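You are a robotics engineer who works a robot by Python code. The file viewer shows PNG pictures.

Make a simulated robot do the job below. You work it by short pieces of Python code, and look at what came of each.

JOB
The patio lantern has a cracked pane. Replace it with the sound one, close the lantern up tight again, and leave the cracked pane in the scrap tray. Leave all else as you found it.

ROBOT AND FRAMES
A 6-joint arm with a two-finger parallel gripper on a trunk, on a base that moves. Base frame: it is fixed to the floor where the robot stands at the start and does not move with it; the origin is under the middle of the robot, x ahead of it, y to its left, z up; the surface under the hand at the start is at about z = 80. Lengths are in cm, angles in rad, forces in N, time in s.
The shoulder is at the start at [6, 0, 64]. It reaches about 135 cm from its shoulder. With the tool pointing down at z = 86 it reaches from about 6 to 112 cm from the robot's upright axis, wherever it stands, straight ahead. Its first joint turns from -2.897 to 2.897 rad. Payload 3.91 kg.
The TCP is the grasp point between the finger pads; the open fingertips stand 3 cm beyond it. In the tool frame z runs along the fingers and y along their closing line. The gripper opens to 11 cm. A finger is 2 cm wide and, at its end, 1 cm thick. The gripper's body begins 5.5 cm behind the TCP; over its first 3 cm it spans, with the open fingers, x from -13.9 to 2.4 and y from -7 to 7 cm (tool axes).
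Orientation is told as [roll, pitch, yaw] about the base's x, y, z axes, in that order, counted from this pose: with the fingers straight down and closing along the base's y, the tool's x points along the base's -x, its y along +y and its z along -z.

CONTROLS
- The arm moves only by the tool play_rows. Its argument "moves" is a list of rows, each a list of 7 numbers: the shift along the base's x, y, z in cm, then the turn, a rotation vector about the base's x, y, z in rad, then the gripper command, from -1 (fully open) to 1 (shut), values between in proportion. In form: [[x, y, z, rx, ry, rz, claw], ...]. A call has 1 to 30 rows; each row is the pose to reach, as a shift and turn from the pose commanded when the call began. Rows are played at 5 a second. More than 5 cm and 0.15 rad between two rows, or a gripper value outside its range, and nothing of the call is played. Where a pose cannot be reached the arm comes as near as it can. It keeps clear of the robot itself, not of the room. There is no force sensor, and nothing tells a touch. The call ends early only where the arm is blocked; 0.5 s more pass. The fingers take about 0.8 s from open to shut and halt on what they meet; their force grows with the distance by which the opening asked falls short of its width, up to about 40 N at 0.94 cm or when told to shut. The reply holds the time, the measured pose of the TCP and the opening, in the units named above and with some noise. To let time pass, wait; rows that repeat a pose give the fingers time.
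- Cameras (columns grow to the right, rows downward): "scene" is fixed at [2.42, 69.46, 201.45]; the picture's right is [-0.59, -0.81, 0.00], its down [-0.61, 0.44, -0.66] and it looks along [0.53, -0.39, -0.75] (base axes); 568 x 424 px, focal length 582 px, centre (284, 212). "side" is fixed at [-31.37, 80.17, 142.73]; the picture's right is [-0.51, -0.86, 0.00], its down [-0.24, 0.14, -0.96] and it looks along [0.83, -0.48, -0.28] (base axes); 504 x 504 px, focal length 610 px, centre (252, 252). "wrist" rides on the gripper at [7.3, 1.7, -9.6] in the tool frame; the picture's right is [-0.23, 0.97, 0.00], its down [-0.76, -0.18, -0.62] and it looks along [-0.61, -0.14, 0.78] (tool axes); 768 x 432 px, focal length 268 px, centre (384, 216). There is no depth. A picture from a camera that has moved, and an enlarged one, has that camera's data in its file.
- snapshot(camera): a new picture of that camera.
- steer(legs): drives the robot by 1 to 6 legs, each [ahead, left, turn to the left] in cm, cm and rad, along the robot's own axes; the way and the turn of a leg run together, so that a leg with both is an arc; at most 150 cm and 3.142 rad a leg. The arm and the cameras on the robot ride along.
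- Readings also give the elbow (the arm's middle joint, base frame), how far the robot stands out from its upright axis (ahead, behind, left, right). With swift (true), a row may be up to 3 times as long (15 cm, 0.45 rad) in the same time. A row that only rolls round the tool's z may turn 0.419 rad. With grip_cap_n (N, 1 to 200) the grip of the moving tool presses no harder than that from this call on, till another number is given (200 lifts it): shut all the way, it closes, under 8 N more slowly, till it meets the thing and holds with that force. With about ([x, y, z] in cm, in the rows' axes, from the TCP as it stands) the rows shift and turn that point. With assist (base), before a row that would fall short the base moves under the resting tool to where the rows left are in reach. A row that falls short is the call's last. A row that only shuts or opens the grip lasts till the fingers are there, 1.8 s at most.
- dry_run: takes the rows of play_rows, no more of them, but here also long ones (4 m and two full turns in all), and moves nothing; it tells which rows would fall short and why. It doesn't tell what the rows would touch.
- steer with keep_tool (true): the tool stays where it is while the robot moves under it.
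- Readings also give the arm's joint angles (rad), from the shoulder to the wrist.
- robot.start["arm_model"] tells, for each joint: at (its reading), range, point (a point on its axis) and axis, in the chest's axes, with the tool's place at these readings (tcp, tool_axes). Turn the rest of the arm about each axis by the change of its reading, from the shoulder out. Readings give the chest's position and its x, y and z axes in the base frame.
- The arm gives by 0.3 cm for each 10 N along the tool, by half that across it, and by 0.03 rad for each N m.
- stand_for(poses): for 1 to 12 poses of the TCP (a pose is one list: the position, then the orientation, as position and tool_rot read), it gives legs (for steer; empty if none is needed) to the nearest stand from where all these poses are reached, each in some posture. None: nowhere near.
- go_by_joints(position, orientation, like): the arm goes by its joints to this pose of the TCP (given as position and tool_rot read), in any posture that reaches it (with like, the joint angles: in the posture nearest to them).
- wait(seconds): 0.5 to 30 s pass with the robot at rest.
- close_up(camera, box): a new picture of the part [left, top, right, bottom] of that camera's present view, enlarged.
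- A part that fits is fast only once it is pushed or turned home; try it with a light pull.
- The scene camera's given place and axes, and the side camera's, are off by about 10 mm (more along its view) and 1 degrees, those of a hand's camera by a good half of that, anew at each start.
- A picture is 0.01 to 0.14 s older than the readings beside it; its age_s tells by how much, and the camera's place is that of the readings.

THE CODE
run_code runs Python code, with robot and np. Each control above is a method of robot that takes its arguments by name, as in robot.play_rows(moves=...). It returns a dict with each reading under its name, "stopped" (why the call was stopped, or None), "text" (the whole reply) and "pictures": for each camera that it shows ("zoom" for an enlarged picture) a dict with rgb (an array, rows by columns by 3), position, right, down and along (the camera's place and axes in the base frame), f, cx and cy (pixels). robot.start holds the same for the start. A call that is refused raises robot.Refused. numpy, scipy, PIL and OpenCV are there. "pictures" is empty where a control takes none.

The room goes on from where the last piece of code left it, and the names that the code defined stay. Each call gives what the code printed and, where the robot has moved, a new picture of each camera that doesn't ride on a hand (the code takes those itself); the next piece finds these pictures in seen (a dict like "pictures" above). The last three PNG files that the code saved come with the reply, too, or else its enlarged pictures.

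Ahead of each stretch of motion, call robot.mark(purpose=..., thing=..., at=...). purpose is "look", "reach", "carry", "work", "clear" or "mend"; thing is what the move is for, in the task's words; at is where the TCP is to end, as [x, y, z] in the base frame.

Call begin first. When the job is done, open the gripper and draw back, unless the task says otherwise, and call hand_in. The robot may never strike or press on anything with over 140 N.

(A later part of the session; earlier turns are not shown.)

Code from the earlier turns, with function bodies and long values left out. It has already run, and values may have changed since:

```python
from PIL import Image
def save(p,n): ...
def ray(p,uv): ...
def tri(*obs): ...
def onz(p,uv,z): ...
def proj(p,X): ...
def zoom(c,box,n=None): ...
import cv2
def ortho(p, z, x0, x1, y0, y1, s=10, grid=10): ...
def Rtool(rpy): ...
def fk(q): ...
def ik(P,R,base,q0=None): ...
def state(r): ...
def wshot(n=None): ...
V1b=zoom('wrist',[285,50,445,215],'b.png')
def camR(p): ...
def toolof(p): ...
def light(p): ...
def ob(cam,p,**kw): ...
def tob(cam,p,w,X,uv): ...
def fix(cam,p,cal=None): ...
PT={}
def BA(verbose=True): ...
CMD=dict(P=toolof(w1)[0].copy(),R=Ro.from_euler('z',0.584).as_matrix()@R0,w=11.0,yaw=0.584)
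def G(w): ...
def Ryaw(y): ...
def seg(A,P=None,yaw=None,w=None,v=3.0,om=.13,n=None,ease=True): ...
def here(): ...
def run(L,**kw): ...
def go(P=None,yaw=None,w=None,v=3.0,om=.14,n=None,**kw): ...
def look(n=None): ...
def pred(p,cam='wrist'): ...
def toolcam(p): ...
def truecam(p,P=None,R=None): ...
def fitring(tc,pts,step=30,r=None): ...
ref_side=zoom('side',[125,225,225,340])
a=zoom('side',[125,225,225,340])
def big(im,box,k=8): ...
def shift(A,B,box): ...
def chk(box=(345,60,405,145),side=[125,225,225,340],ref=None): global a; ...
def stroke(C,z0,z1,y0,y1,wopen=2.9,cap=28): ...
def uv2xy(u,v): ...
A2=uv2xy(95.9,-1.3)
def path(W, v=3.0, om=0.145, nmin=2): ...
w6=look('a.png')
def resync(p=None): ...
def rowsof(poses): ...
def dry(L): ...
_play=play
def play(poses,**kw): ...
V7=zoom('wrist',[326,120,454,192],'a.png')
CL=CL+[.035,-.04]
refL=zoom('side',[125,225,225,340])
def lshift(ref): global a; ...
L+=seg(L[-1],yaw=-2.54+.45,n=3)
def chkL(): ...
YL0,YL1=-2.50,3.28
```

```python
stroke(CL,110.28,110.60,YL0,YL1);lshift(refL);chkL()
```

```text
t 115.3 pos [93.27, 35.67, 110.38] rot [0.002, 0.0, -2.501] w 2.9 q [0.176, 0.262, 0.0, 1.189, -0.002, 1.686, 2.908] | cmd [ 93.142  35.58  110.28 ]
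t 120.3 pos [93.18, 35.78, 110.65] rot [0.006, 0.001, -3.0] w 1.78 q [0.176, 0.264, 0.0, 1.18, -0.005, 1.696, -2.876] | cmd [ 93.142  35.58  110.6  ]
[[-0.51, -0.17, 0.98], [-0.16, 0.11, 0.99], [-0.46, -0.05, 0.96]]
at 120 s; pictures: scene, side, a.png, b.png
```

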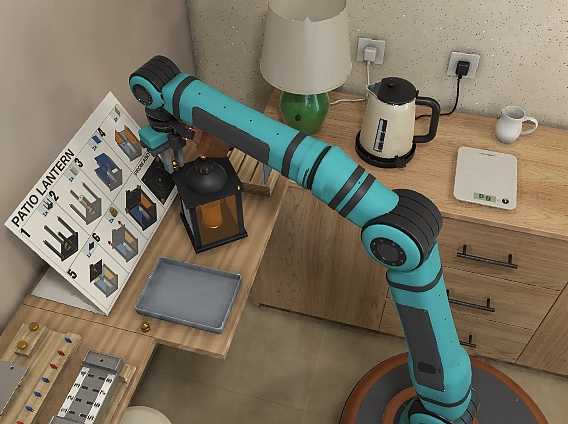

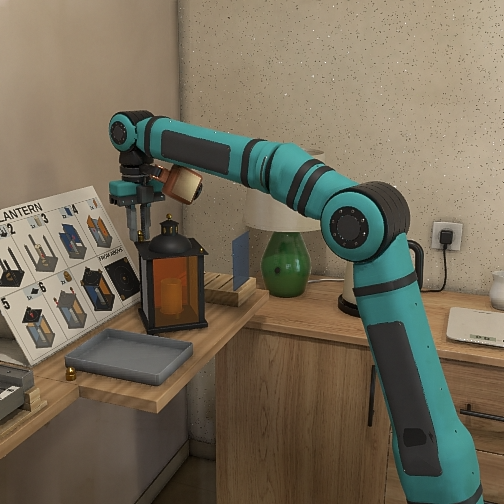

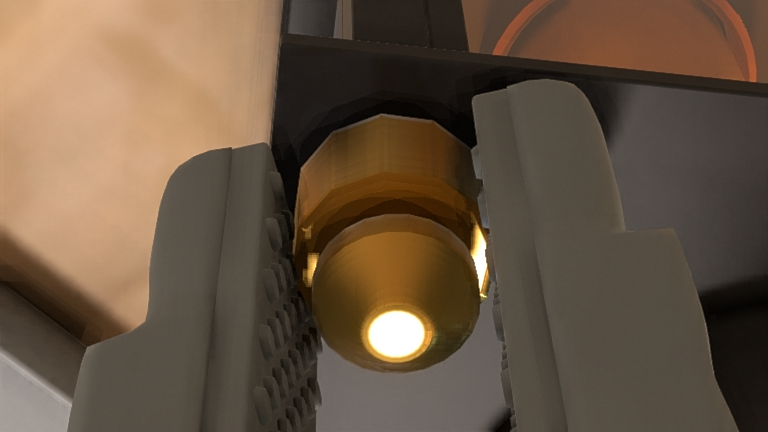

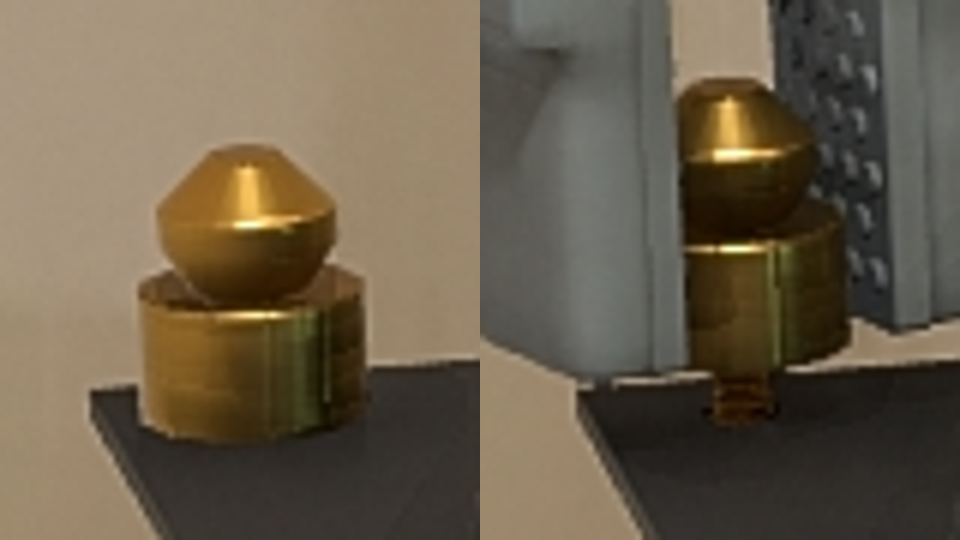

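```python
robot.mark(purpose='carry',thing='far lantern nut',at=[*A2,93.0])
L=path([([*CL,112.3],3.22,0),([88,43,113.5],2.9,0),([77,56.5,106],2.4,0),([*A2,98],2.27,0),([*A2,94.3],2.27,0)],v=[.8,2.2,3,2.6,1.6])
L+=seg(L[-1],[*A2,93.0],n=3)
run(L)
b1=zoom('side',[30,315,114,399],'a.png');V9=zoom('wrist',[326,140,454,212],'b.png');print(toolof(V9)[0])
```

```text
t 125.6 pos [74.44, 60.65, 93.12] rot [0.007, 0.002, 2.269] w 1.78 q [-0.251, 0.239, 0.0, 1.536, -0.002, 1.37, -1.435] | cmd [74.295 60.668 93.   ]
[74.374 60.773 93.07 ]
at 126 s; pictures: scene, side, a.png, b.png
```

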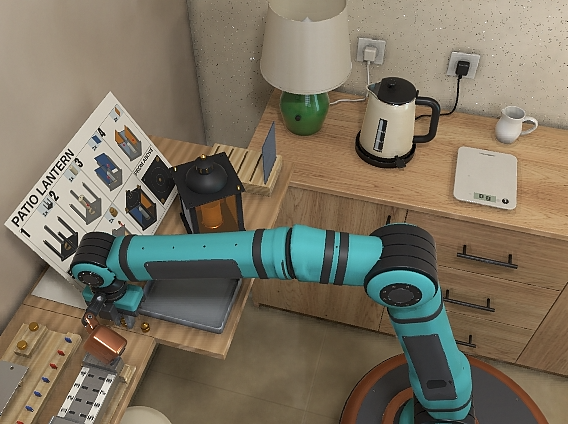

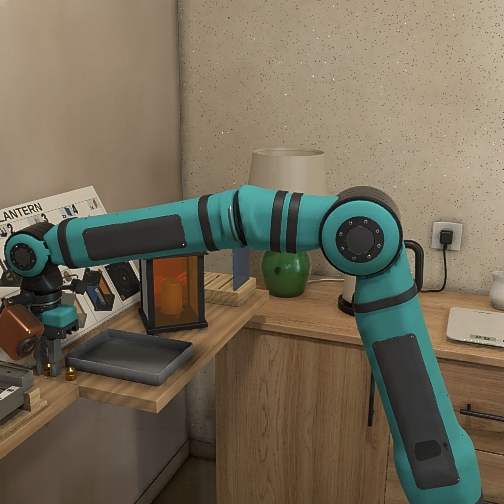

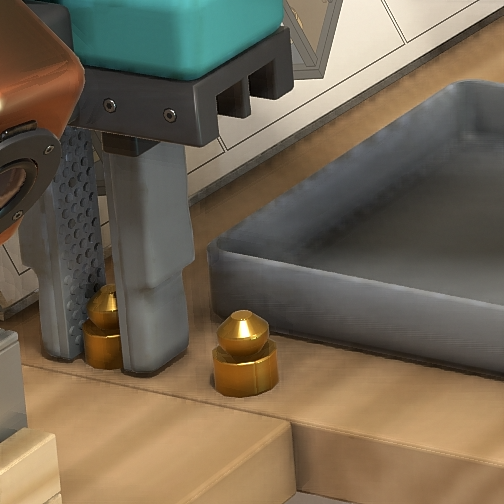

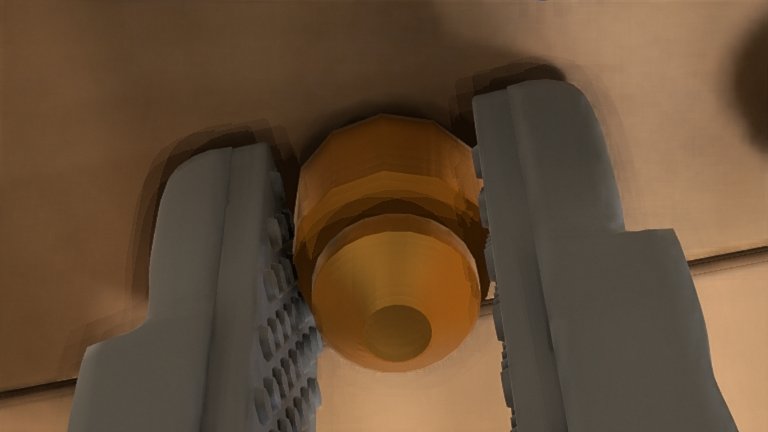

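```python
zc=zoom('scene',[260,70,520,264],'b.png');ze=zoom('side',[235,230,415,410],'c.png')
Image.fromarray(ortho(fix('scene',zc),80,65,125,-45,15,15,5)).save('a.png')
```

```text
at 126 s; pictures: b.png, c.png, a.png
```

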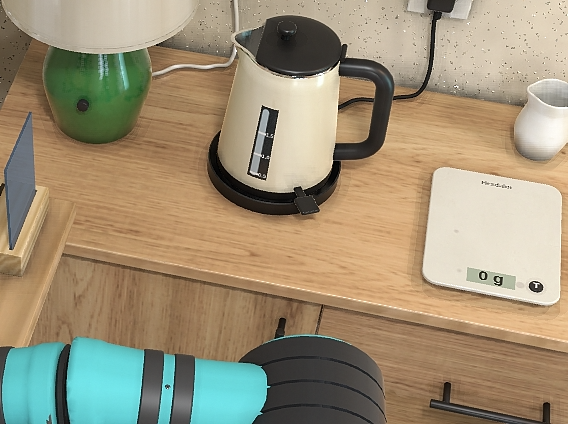

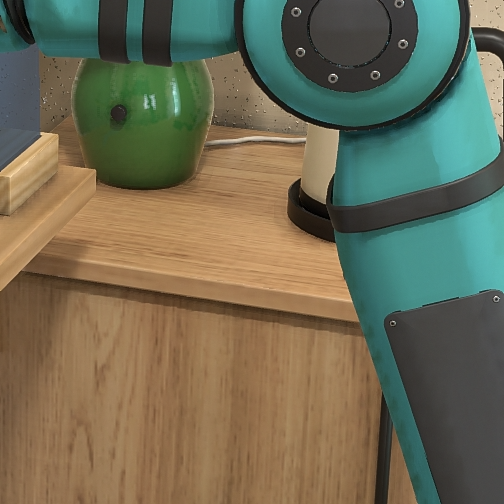

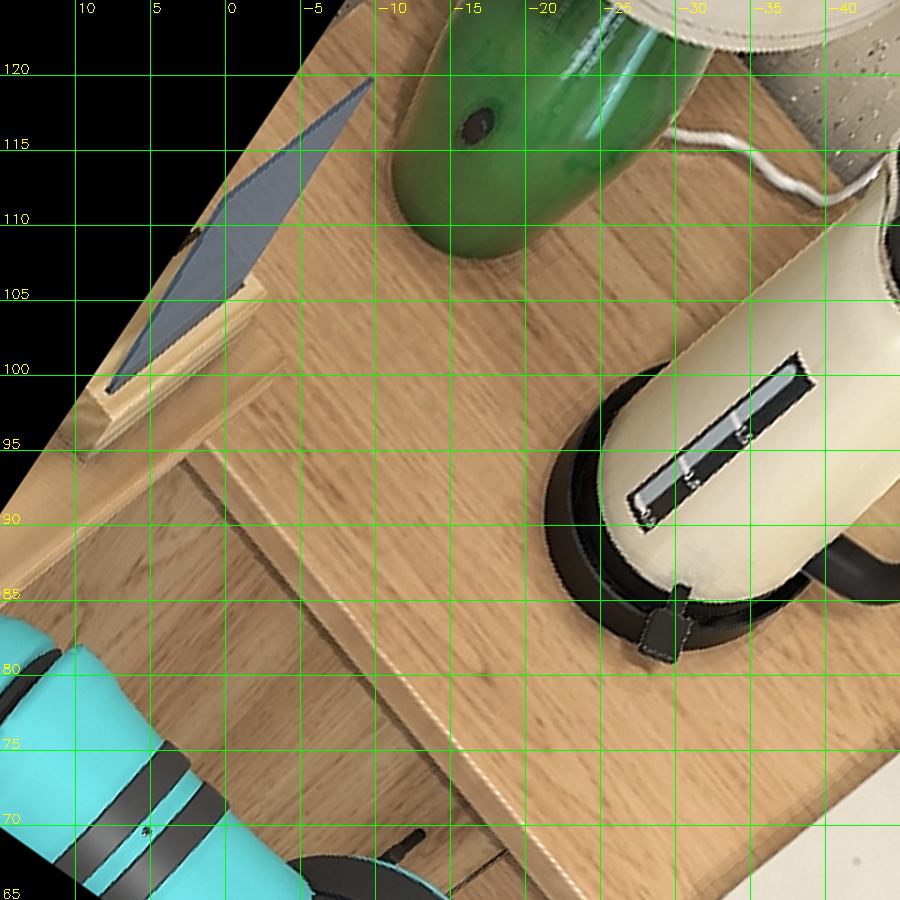

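```python
def xy2uv(P): return np.array([.766*P[0]+.643*P[1],-.643*P[0]+.766*P[1]])
q=fix('wrist',V1b)
for n,uv in [('frontN',(473,26)),('frontF',(242,121)),('rearN',(566,363)),('rearF',(386,413))]:
    P=onz(q,uv,93.42);print(n,P,xy2uv(P))
q=fix('wrist',w6)
for n,uv in [('rearN',(529,53)),('rearF',(658,24)),('frontF',(608,177))]:
    P=onz(q,uv,93.42);print(n,P,xy2uv(P))
for n in ('pF','pN','cF','cL','cR','cN','fin'): print(n,PT[n],xy2uv(PT[n]))
d=PT['pF']-PT['pN'];print(np.degrees(np.arctan2(d[1],d[0])),np.linalg.norm(d))
d=PT['nutL']-PT['nutR'];print(np.degrees(np.arctan2(d[1],d[0]))-45,np.linalg.norm(d),(PT['nutL']+PT['nutR'])/2)
print(np.linalg.norm(PT['cF']-PT['cR']),np.linalg.norm(PT['cN']-PT['cR']))
```

```text
frontN [86.671 14.388 93.42 ] [ 75.641 -44.708]
frontF [94.249  5.392 93.42 ] [ 75.662 -56.472]
rearN [101.345  26.484  93.42 ] [ 94.659 -44.878]
rearF [108.728  17.337  93.42 ] [ 94.434 -56.632]
rearN [101.155  26.519  93.42 ] [ 94.536 -44.729]
rearF [108.546  17.225  93.42 ] [ 94.222 -56.601]
frontF [95.241  5.99  93.42 ] [ 76.807 -56.652]
pF [ 94.954   7.164 105.754] [ 77.341 -55.567]
pN [ 88.659  14.924 105.75 ] [ 77.508 -45.576]
cF [ 91.855  23.341 106.766] [ 85.369 -41.184]
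cL [ 94.458  36.647 106.832] [ 95.919 -32.665]
cR [ 78.703  26.008 106.663] [ 77.01  -30.684]
cN [ 81.372  39.324 106.66 ] [ 87.617 -22.2  ]
fin [ 86.554  31.29  114.304] [ 86.42  -31.686]
-50.94694017593448 9.991752807014358
-11.246491979544132 15.646812805577463 [ 86.603  31.273 109.053]
13.419936893699376 13.581008428125976
at 126 s; pictures: none, as the robot has not moved
```

```python
robot.mark(purpose='clear',thing='far lantern nut',at=[*A2,98])
run([(CMD['P'].copy(),CMD['yaw'],2.9)])
V9=zoom('wrist',[326,140,454,212],'c.png')
RC=np.array([86.56,31.24]);YR=1.374
robot.mark(purpose='reach',thing='lantern roof',at=[*RC,113.2])
L=path([([*A2,97.8],2.25,2.9),([77,52,112],1.9,4.5),([83,38.5,119.3],1.5,6),([*RC,118],YR,6.0),([*RC,113.2],YR,6.0)],v=[1.6,3.2,3.2,2.2,1.5])
run(L)
w10=look();V10=zoom('wrist',[290,100,490,250],'a.png');pred(V10);print(proj(toolcam(V10),[0,0,-1.0]))
zoom('side',[125,180,215,270],'b.png')
```

```text
t 126.2 pos [74.43, 60.79, 92.96] rot [0.007, 0.002, 2.269] w 2.88 q [-0.253, 0.239, 0.0, 1.536, -0.003, 1.37, -1.435] | cmd [74.295 60.668 93.   ]
t 131.6 pos [86.6, 31.31, 113.29] rot [0.008, -0.002, 1.372] w 5.95 q [0.201, 0.131, 0.0, 1.306, 0.005, 1.705, -0.988] | cmd [ 86.56  31.24 113.2 ]
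cam-derived tool [ 86.528  31.416 113.201] [ 0.009 -0.004  1.374]
{'bN': array([528.,  82.]), 'cL': array([208., 398.]), 'cN': array([668., 309.]), 'fin': array([390., 345.]), 'hN': array([623., 283.]), 'nutL': array([219., 415.]), 'sh': array([706., 409.])}
[393.665 345.895]
at 132 s; pictures: scene, side, c.png, a.png, b.png
```

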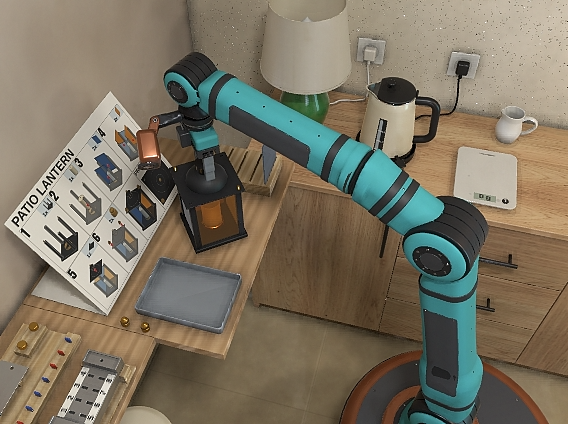

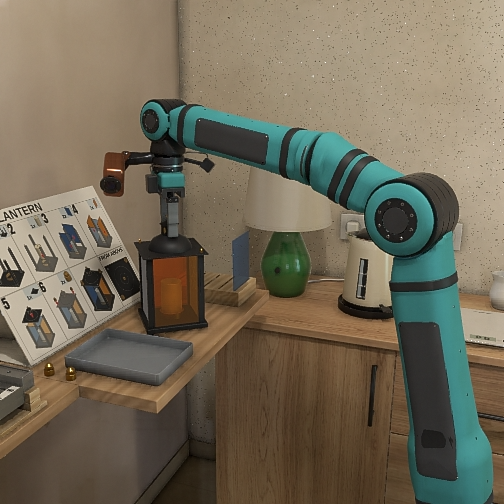

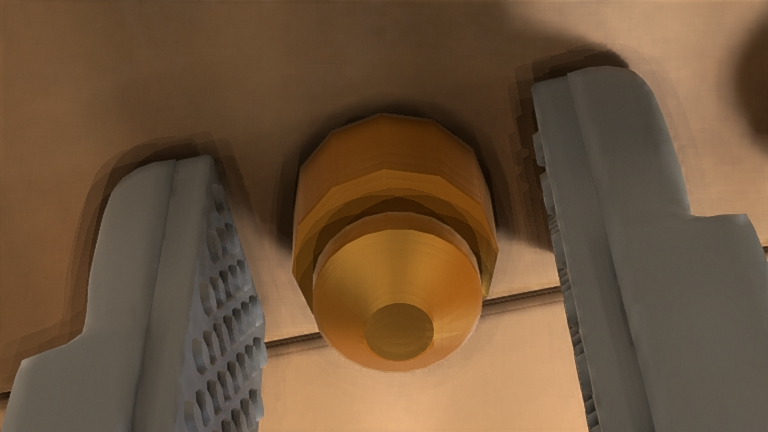

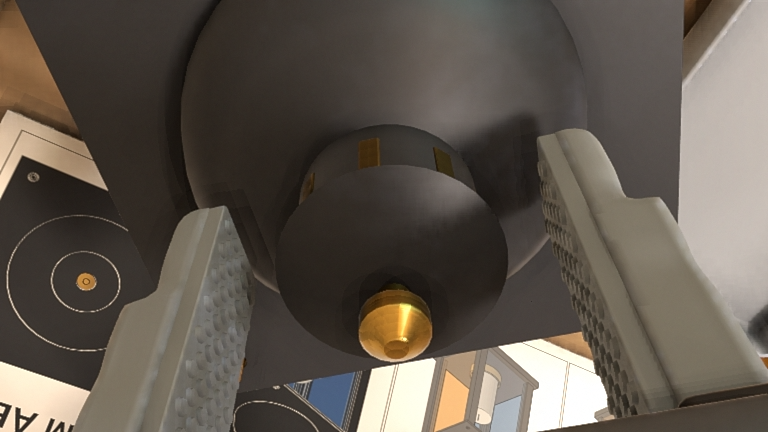

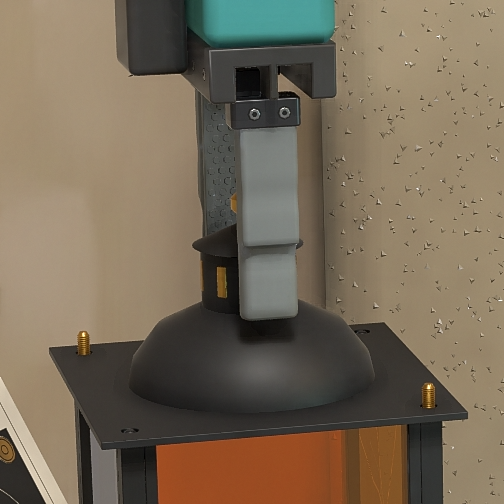

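```python
roof_ref_side=zoom('side',[125,200,215,290]);roof_ref_scene=zoom('scene',[160,135,255,206])
CMD['R']=Rtool([0.0055,-0.001,YR])   # the true commanded tilt, from the readings so far
robot.mark(purpose='carry',thing='lantern roof',at=[99.9,17.4,100])
run([(CMD['P'].copy(),YR,6.0),(CMD['P'].copy(),YR,0.)],grip_cap_n=25)
roof_grip=look();roof_grip_z=zoom('wrist',[290,100,490,250])
go([*RC,116.2],v=.9)
V11=zoom('wrist',[290,100,490,250],'a.png');zoom('side',[125,180,225,280],'b.png');look('c.png')
```

```text
t 132.8 pos [86.57, 31.3, 113.31] rot [0.001, 0.0, 1.371] w 4.13 q [0.197, 0.131, 0.0, 1.306, -0.002, 1.703, -0.986] | cmd [ 86.56  31.24 113.2 ]
cam-derived tool [ 86.588  31.239 113.221] [0.002 0.005 1.372]
t 134.2 pos [86.79, 31.31, 116.47] rot [0.003, 0.002, 1.371] w 4.13 q [0.197, 0.145, 0.0, 1.23, -0.002, 1.765, -0.986] | cmd [ 86.56  31.24 116.2 ]
cam-derived tool [ 86.606  31.296 116.215] [0.001 0.005 1.375]
at 134 s; pictures: scene, side, a.png, b.png, c.png
```

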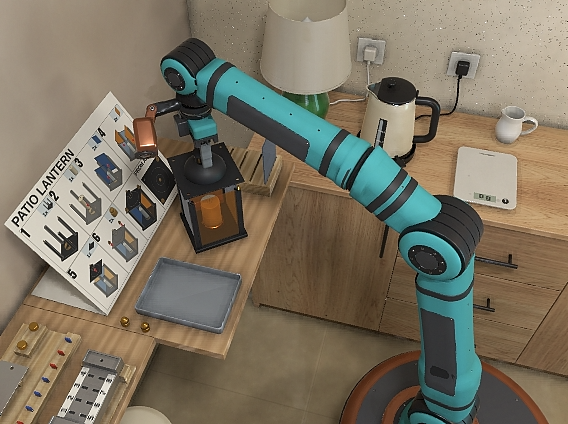

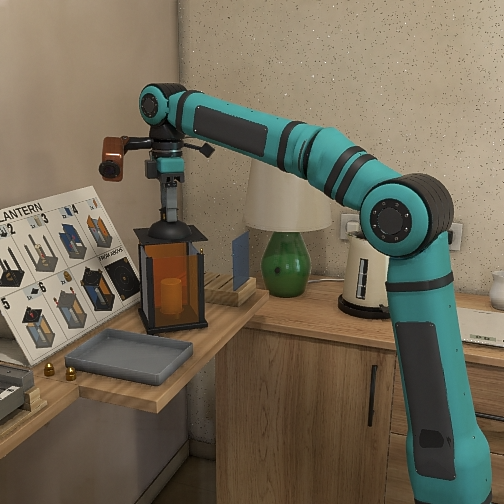

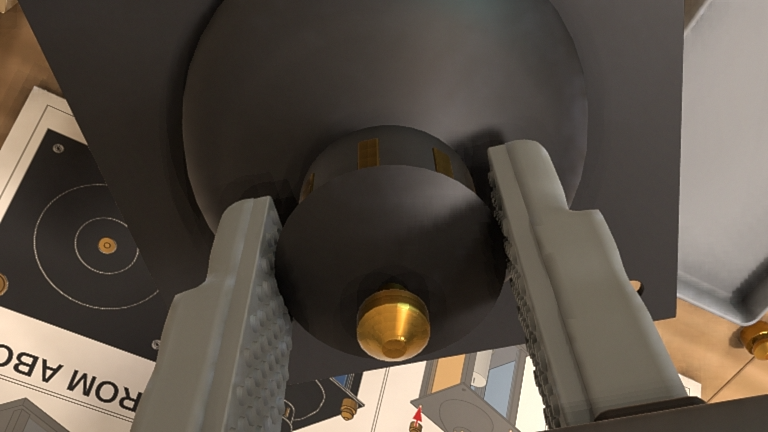

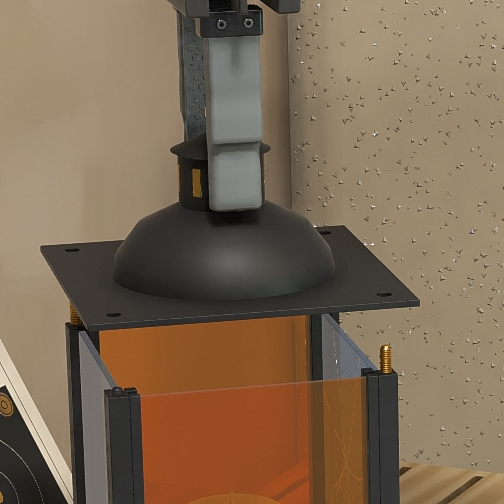

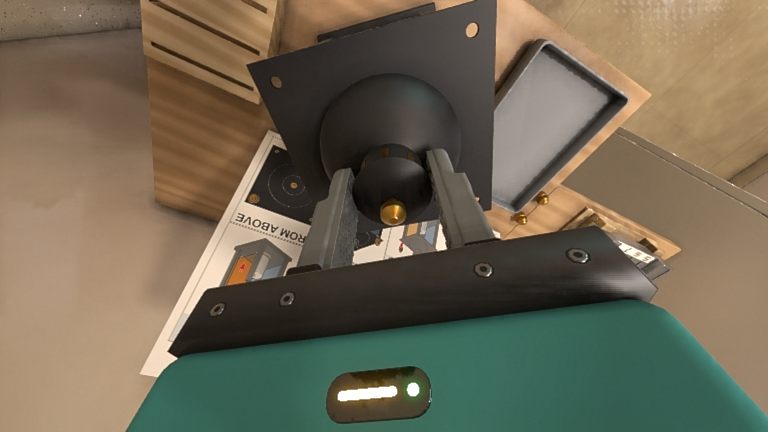

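```python
H0a=zoom('wrist',[236,40,364,112]);H0b=zoom('wrist',[400,0,528,72]);H0full=look()
RK=uv2xy(87.8,-51.0);YK=0.681
L=path([([90,27.5,117],1.15,0),([*RK,115],YK,0),([*RK,102.2],YK,0)],v=[1.8,2.5,2.5])
run(L)
look('a.png');zoom('side',[140,215,270,345],'b.png');zoom('scene',[155,110,295,215],'c.png')
```

```text
cam-derived tool [ 86.606  31.296 116.215] [0.001 0.005 1.375]
t 137.6 pos [100.0, 17.44, 102.2] rot [-0.003, 0.0, 0.684] w 4.13 q [0.436, 0.272, 0.0, 1.323, -0.002, 1.541, -0.538] | cmd [100.048  17.389 102.2  ]
cam-derived tool [100.053  17.308 102.211] [-0.002  0.002  0.684]
at 138 s; pictures: scene, side, a.png, b.png, c.png
```

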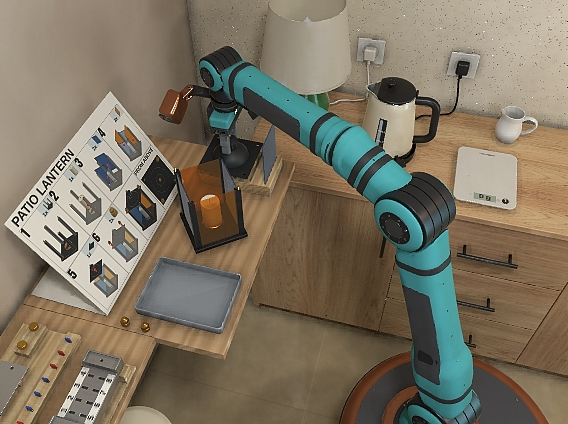

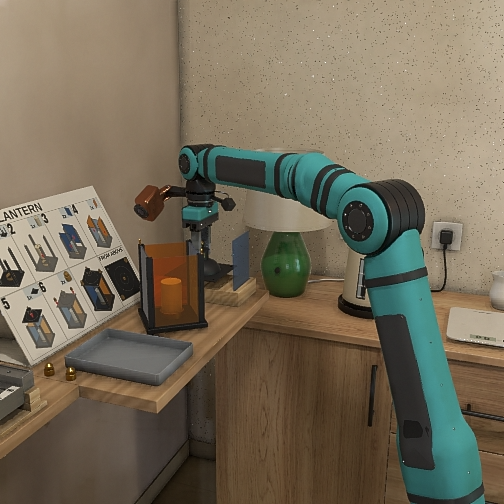

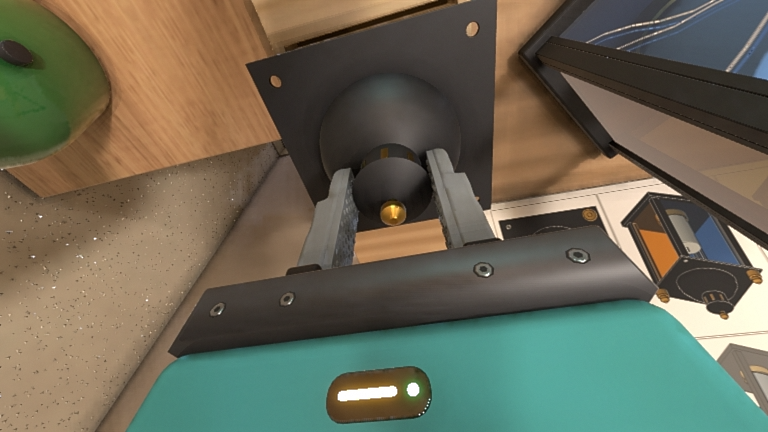

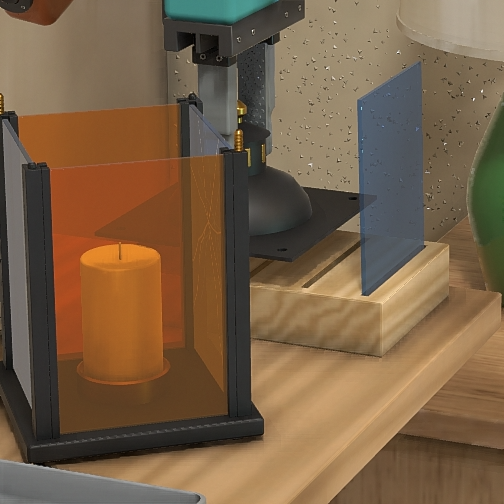

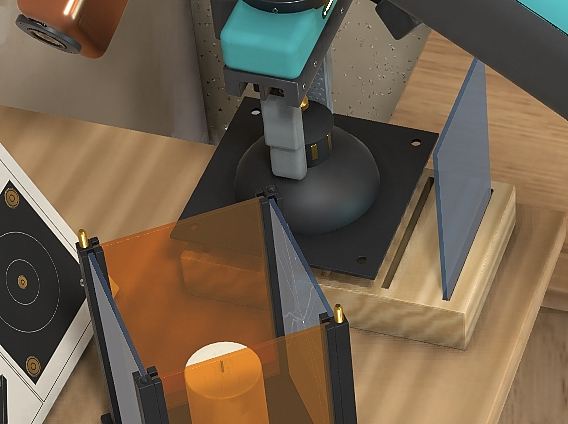

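```python
go([*RK,100.05],v=.8)
b1=zoom('side',[170,230,260,320]);c1=zoom('wrist',[400,0,528,72])
robot.mark(purpose='clear',thing='lantern roof',at=[*RK,108])
run([(CMD['P'].copy(),YK,5.8)])
b2=zoom('side',[170,230,260,320]);c2=zoom('wrist',[400,0,528,72]);roof_down=look('c.png')
Image.fromarray(np.hstack([b1['rgb'],b2['rgb']])).save('a.png');Image.fromarray(np.vstack([H0b['rgb'],c1['rgb'],c2['rgb']])).save('b.png')
```

```text
t 138.6 pos [100.13, 17.29, 100.22] rot [-0.003, 0.0, 0.684] w 4.13 q [0.438, 0.271, 0.0, 1.361, 0.0, 1.504, -0.538] | cmd [100.048  17.389 100.05 ]
t 139.2 pos [100.16, 17.33, 100.07] rot [-0.001, 0.0, 0.684] w 5.85 q [0.438, 0.271, 0.0, 1.361, 0.0, 1.504, -0.539] | cmd [100.048  17.389 100.05 ]
cam-derived tool [100.052  17.296 100.   ] [-0.001  0.002  0.685]
at 139 s; pictures: scene, side, c.png, a.png, b.png
```

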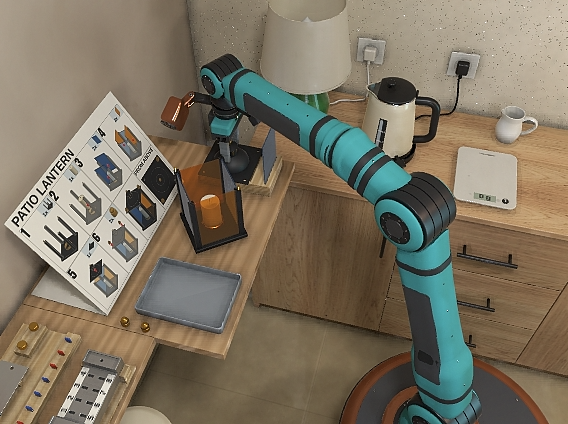

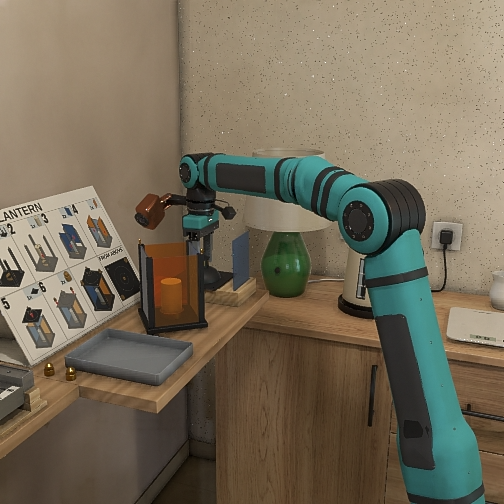

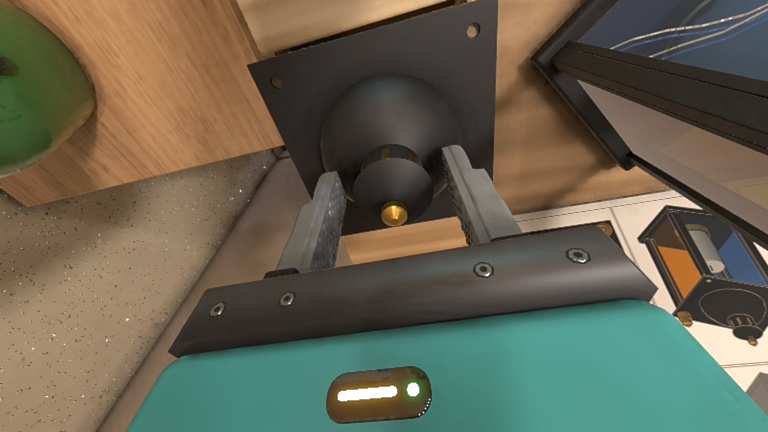

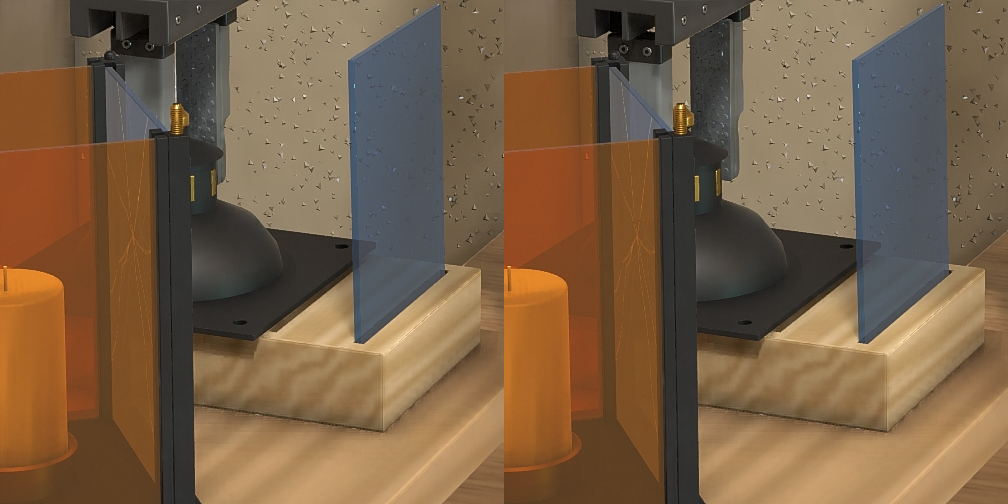

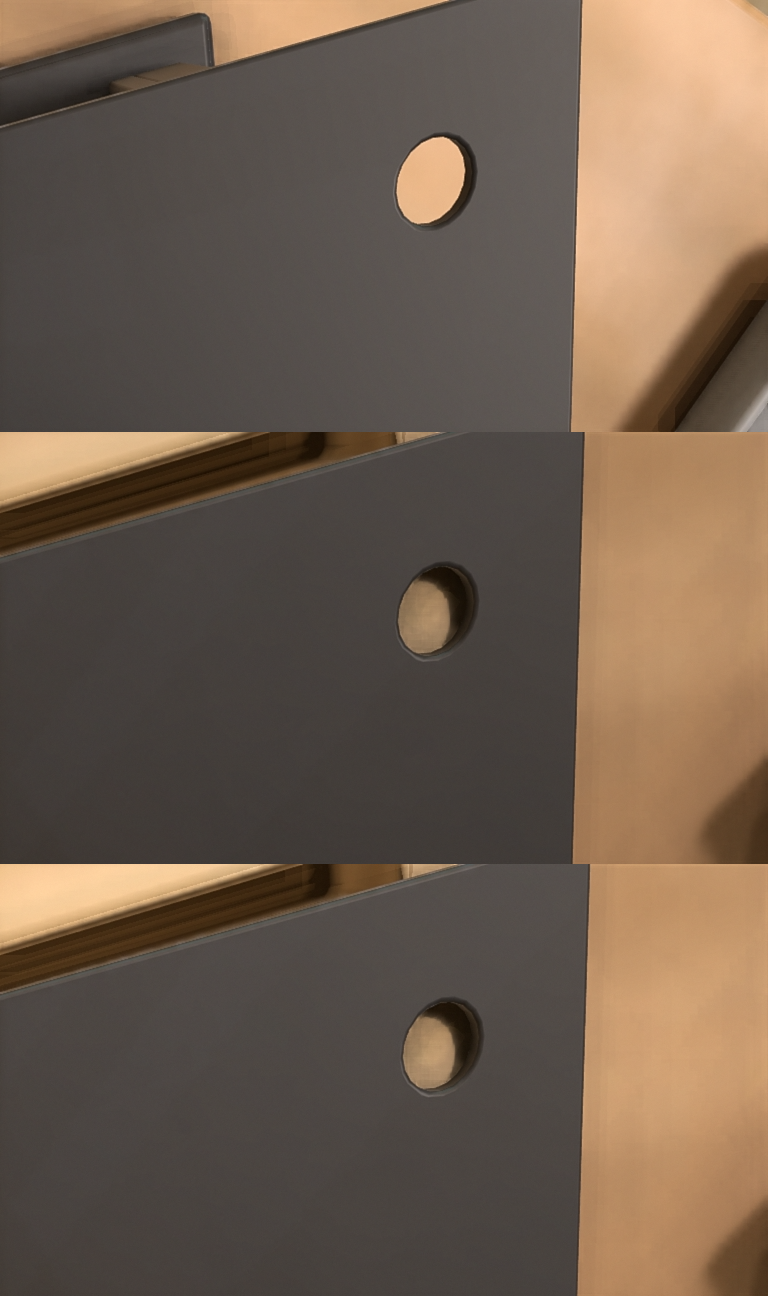

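```python
PC=np.array([85.52,25.85]);YP=-0.196
robot.mark(purpose='reach',thing='cracked pane',at=[*PC,107.4])
L=path([([*RK,106],YK-.02,5.8),([96,19.6,113],.35,4.5),([*PC,112.2],YP,2.6)],v=[2,2.5,2.5])
run(L)
w12=look('a.png');V12a=zoom('wrist',[330,0,458,72],'b.png');V12b=zoom('wrist',[330,150,458,240],'c.png')
```

```text
t 142.2 pos [85.57, 25.91, 112.31] rot [-0.002, 0.004, -0.193] w 2.64 q [0.271, 0.079, 0.0, 1.388, 0.002, 1.676, 0.506] | cmd [ 85.52  25.85 112.2 ]
cam-derived tool [ 85.525  25.965 112.245] [ 0.     0.005 -0.192]
at 142 s; pictures: scene, side, a.png, b.png, c.png
```

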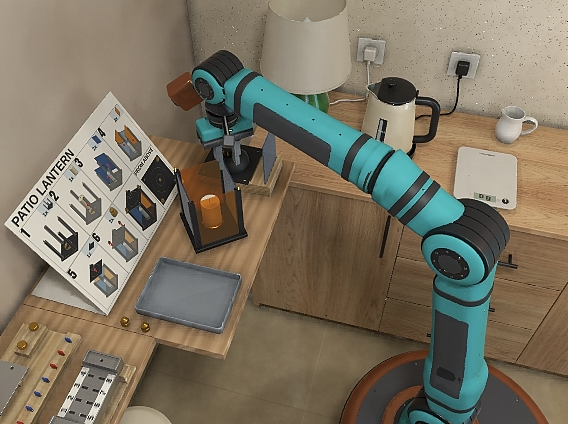

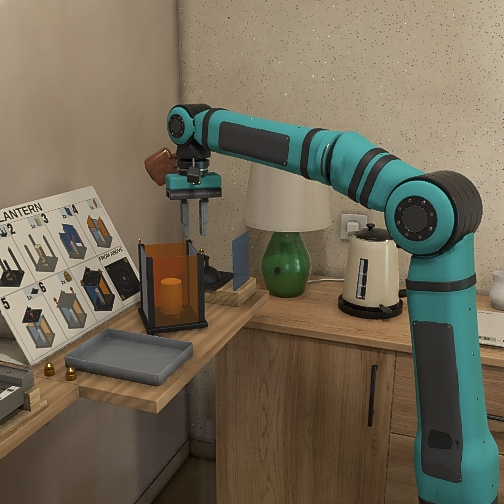

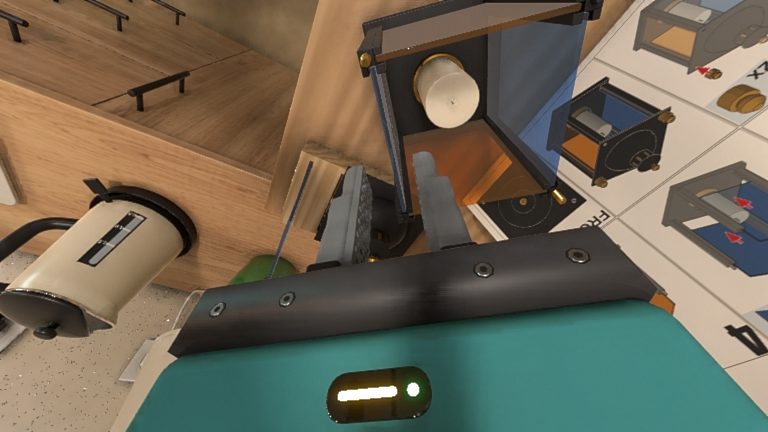

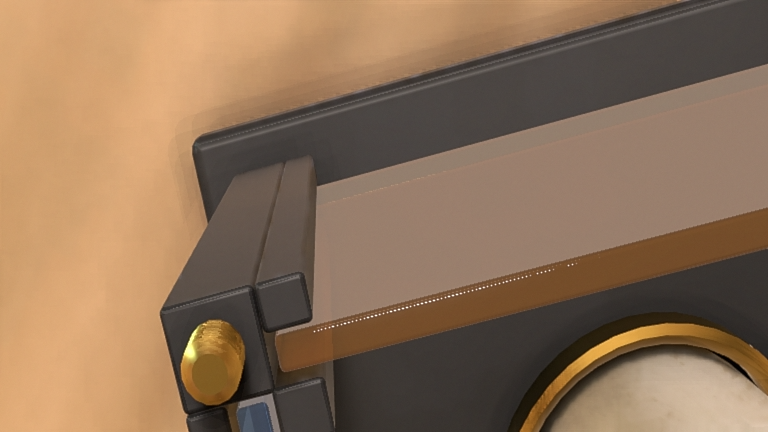

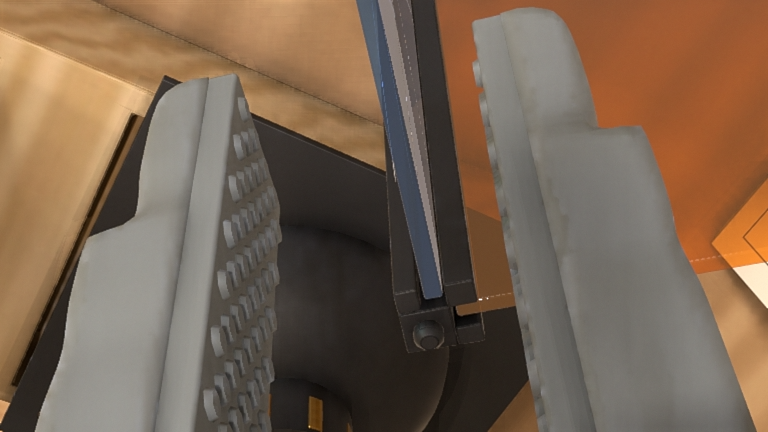

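```python
V12c=zoom('wrist',[320,35,448,107]);V12d=zoom('wrist',[340,170,468,242]);V12e=zoom('wrist',[500,160,628,232]);V12f=zoom('wrist',[520,0,648,72])
def crop(p,box,k,n=None,grid=10):
    im=big(p['rgb'],box,k);im=np.clip((im/255.)**.7*255,0,255).astype('u1').copy()
    for x in range(-(-box[0]//grid)*grid,box[2],grid):
        c=(x-box[0])*k;cv2.line(im,(c,0),(c,6),(0,255,0),1)
        if x%(2*grid)==0: cv2.putText(im,str(x),(c-12,18),0,.4,(0,255,0),1)
    for y in range(-(-box[1]//grid)*grid,box[3],grid):
        c=(y-box[1])*k;cv2.line(im,(0,c),(6,c),(0,255,0),1)
        if y%(2*grid)==0: cv2.putText(im,str(y),(8,c+4),0,.4,(0,255,0),1)
    if n: Image.fromarray(im).save(n)
    return im
crop(V12c,(200,60,420,280),4,'a.png');crop(V12d,(320,190,480,350),5,'b.png');Image.fromarray(np.vstack([V12e['rgb'],V12f['rgb']])).save('c.png')
print(V12c['cx'],V12c['cy'],V12d['cx'],V12d['cy'],V12d['f'])
```

```text
384.0 1086.0 264.0 276.0 1606.0
at 142 s; pictures: a.png, b.png, c.png
```

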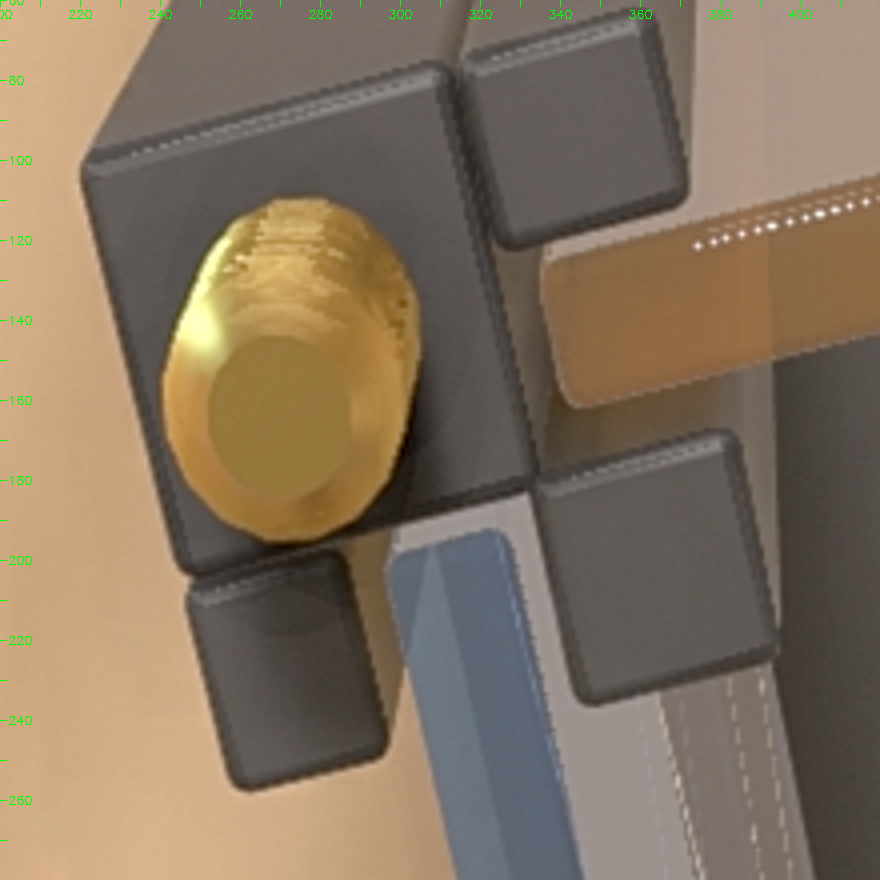

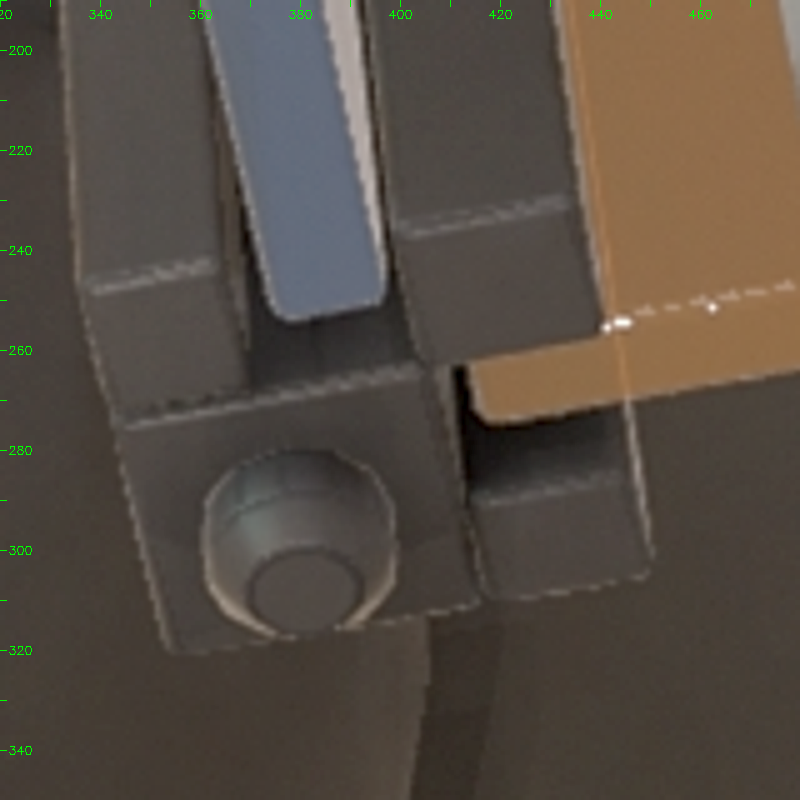

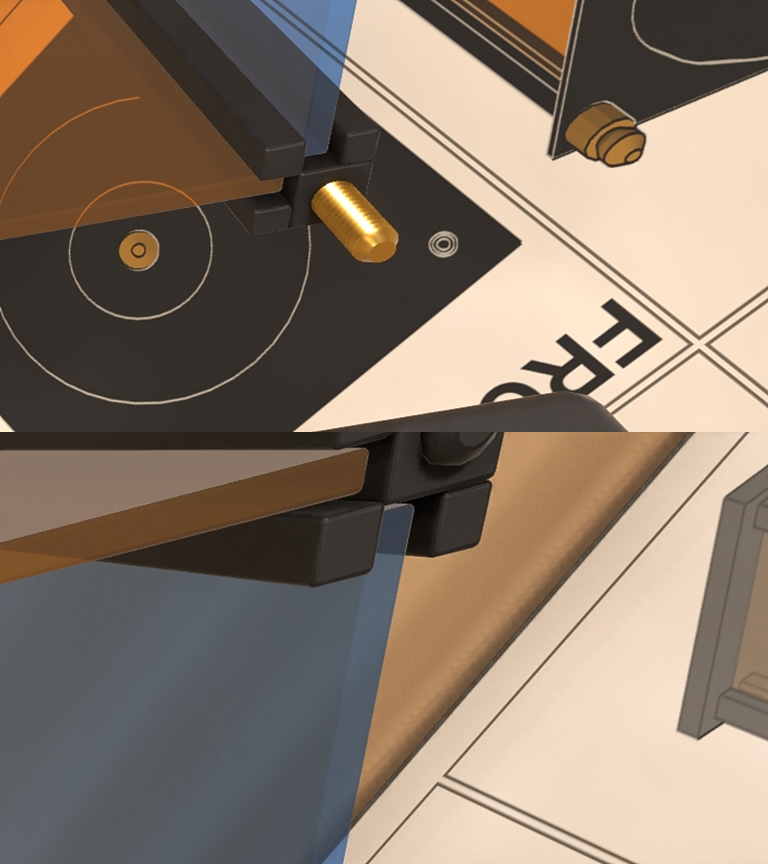

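```python
ZP=106.5
def tz(p,uv,z): return onz(toolcam(p),uv,z)
zt_=112.27-ZP
near={k:tz(V12c,uv,zt_) for k,uv in dict(bi=(333,182),bo=(286,196),mi=(345,237),mo=(298,248),corner=(220,100),c2=(311,74),c3=(245,205)).items()}
far={k:tz(V12d,uv,zt_) for k,uv in dict(bi=(404,263),bo=(369,269),mi=(398,236),mo=(363,242),corner=(354,321),c2=(416,311),c3=(344,275)).items()}
print(near,far,sep='\n')
for dz in (0,.1,.2,.3): print(dz,[tz(V12c,uv,zt_+dz) for uv in [(296,200),(326,191)]],[tz(V12d,uv,zt_+dz) for uv in [(375,255),(397,251)]])
print('stud',tz(V12c,(270,164),zt_-1.05),'pin',tz(V12d,(381,308),zt_-.3),'studL',tz(V12e,(379,251),zt_-1.05))
for nm,p,uv,zz_ in [('stud',V12c,(270,164),107.55),('pin',V12d,(381,308),106.8),('studL',V12e,(379,251),107.55)]: print(nm,onz(fix('wrist',p),uv,zz_),onz(fix('wrist',truecam(p)),uv,zz_))
```

```text
{'bi': array([5.132, 0.34 , 5.77 ]), 'bo': array([ 5.122, -0.095,  5.77 ]), 'mi': array([4.683, 0.336, 5.77 ]), 'mo': array([ 4.694, -0.101,  5.77 ]), 'corner': array([ 5.961, -0.451,  5.77 ]), 'c2': array([5.965, 0.36 , 5.77 ]), 'c3': array([ 5.138, -0.47 ,  5.77 ])}
{'bi': array([-5.174,  0.203,  5.77 ]), 'bo': array([-5.166, -0.25 ,  5.77 ]), 'mi': array([-4.728,  0.207,  5.77 ]), 'mo': array([-4.719, -0.241,  5.77 ]), 'corner': array([-5.979, -0.609,  5.77 ]), 'c2': array([-6.   ,  0.214,  5.77 ]), 'c3': array([-5.188, -0.582,  5.77 ])}
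0 [array([ 5.071, -0.017,  5.77 ]), array([5.078, 0.261, 5.77 ])] [array([-4.96 , -0.133,  5.77 ]), array([-4.961,  0.151,  5.77 ])]
0.1 [array([ 5.055, -0.025,  5.87 ]), array([5.062, 0.255, 5.87 ])] [array([-5.038, -0.142,  5.87 ]), array([-5.04 ,  0.144,  5.87 ])]
0.2 [array([ 5.039, -0.033,  5.97 ]), array([5.047, 0.248, 5.97 ])] [array([-5.116, -0.151,  5.97 ]), array([-5.118,  0.137,  5.97 ])]
0.3 [array([ 5.024, -0.042,  6.07 ]), array([5.031, 0.241, 6.07 ])] [array([-5.194, -0.16 ,  6.07 ]), array([-5.196,  0.129,  6.07 ])]
stud [ 5.542 -0.067  4.72 ] pin [-5.591 -0.193  5.47 ] studL [-5.814 10.985  4.72 ]
stud [ 80.051  26.964 107.55 ] [ 80.063  26.872 107.55 ]
pin [ 90.91   24.725 106.8  ] [ 90.911  24.59  106.8  ]
studL [ 93.26   35.617 107.55 ] [ 93.292  35.461 107.55 ]
at 142 s; pictures: none, as the robot has not moved
```

```python
PC=np.array([85.55,25.89]);YP=-0.209
go([*PC,107.3],YP,2.0,v=1.5)
V13=zoom('wrist',[300,100,492,252],'a.png');V13a=zoom('wrist',[320,40,448,112],'b.png');print(toolof(V13)[0])
tc=toolcam(V13)
print(proj(tc,[-5.17,0,.9]),proj(tc,[0,0,1.0]),proj(toolcam(V13a),[5.13,0,.9]))
```

```text
t 143.9 pos [85.71, 25.93, 107.43] rot [-0.001, 0.005, -0.204] w 1.98 q [0.272, 0.066, 0.0, 1.491, 0.002, 1.585, 0.517] | cmd [ 85.55  25.89 107.3 ]
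[ 85.548  25.857 107.393]
[422.898 462.111] [373.079 270.402] [266.828 305.665]
at 144 s; pictures: scene, side, a.png, b.png
```

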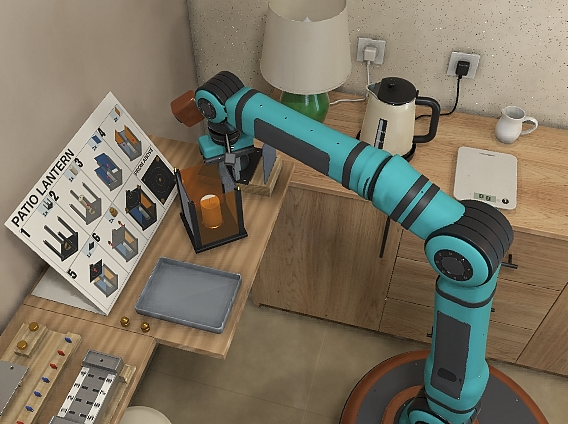

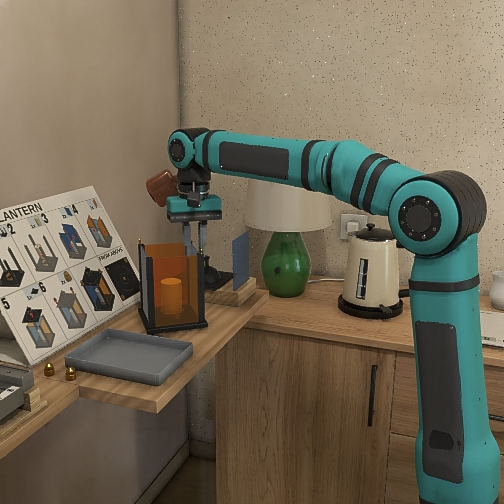

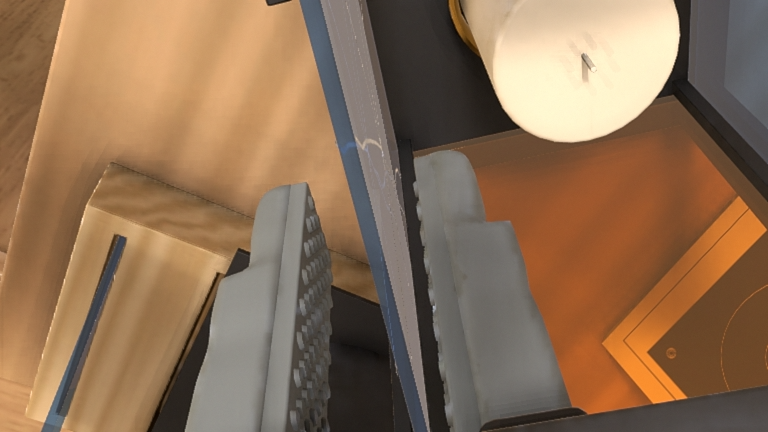

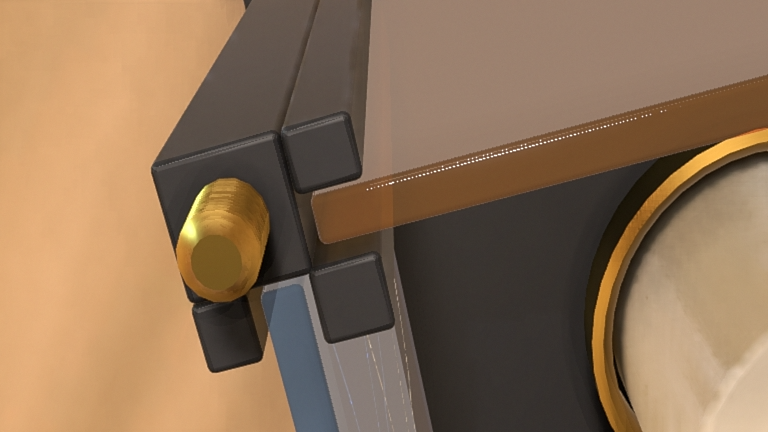

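```python
refP=zoom('side',[125,225,225,340])
robot.mark(purpose='work',thing='cracked pane',at=[*PC,123.6])
L=[(CMD['P'].copy(),YP,0.)];L+=seg(L[-1],[*PC,111],v=1.2);run(L,grip_cap_n=30)
G13=zoom('wrist',[320,40,448,112])
if lshift(refP)<3:
    go([*PC,123.6],v=1.8);lshift(refP)
w14=look('a.png');V14=zoom('wrist',[320,40,448,160],'b.png');zoom('side',[150,165,240,280],'c.png')
```

```text
t 146.2 pos [85.58, 25.99, 111.13] rot [-0.001, 0.005, -0.204] w 0.24 q [0.271, 0.077, 0.0, 1.412, 0.002, 1.656, 0.518] | cmd [ 85.55  25.89 111.  ]
[[0.01, -0.03, 1.0], [-0.02, 0.0, 1.0], [-0.02, -0.04, 0.99]]
t 148.6 pos [85.78, 25.89, 123.64] rot [-0.002, 0.009, -0.207] w 0.24 q [0.272, 0.145, 0.0, 1.087, 0.002, 1.911, 0.517] | cmd [ 85.55  25.89 123.6 ]
[[0.03, -0.03, 1.0], [-0.03, 0.01, 1.0], [-0.02, -0.05, 1.0]]
cam-derived tool [ 85.636  25.824 123.618] [-0.004  0.008 -0.205]
at 149 s; pictures: scene, side, a.png, b.png, c.png
```

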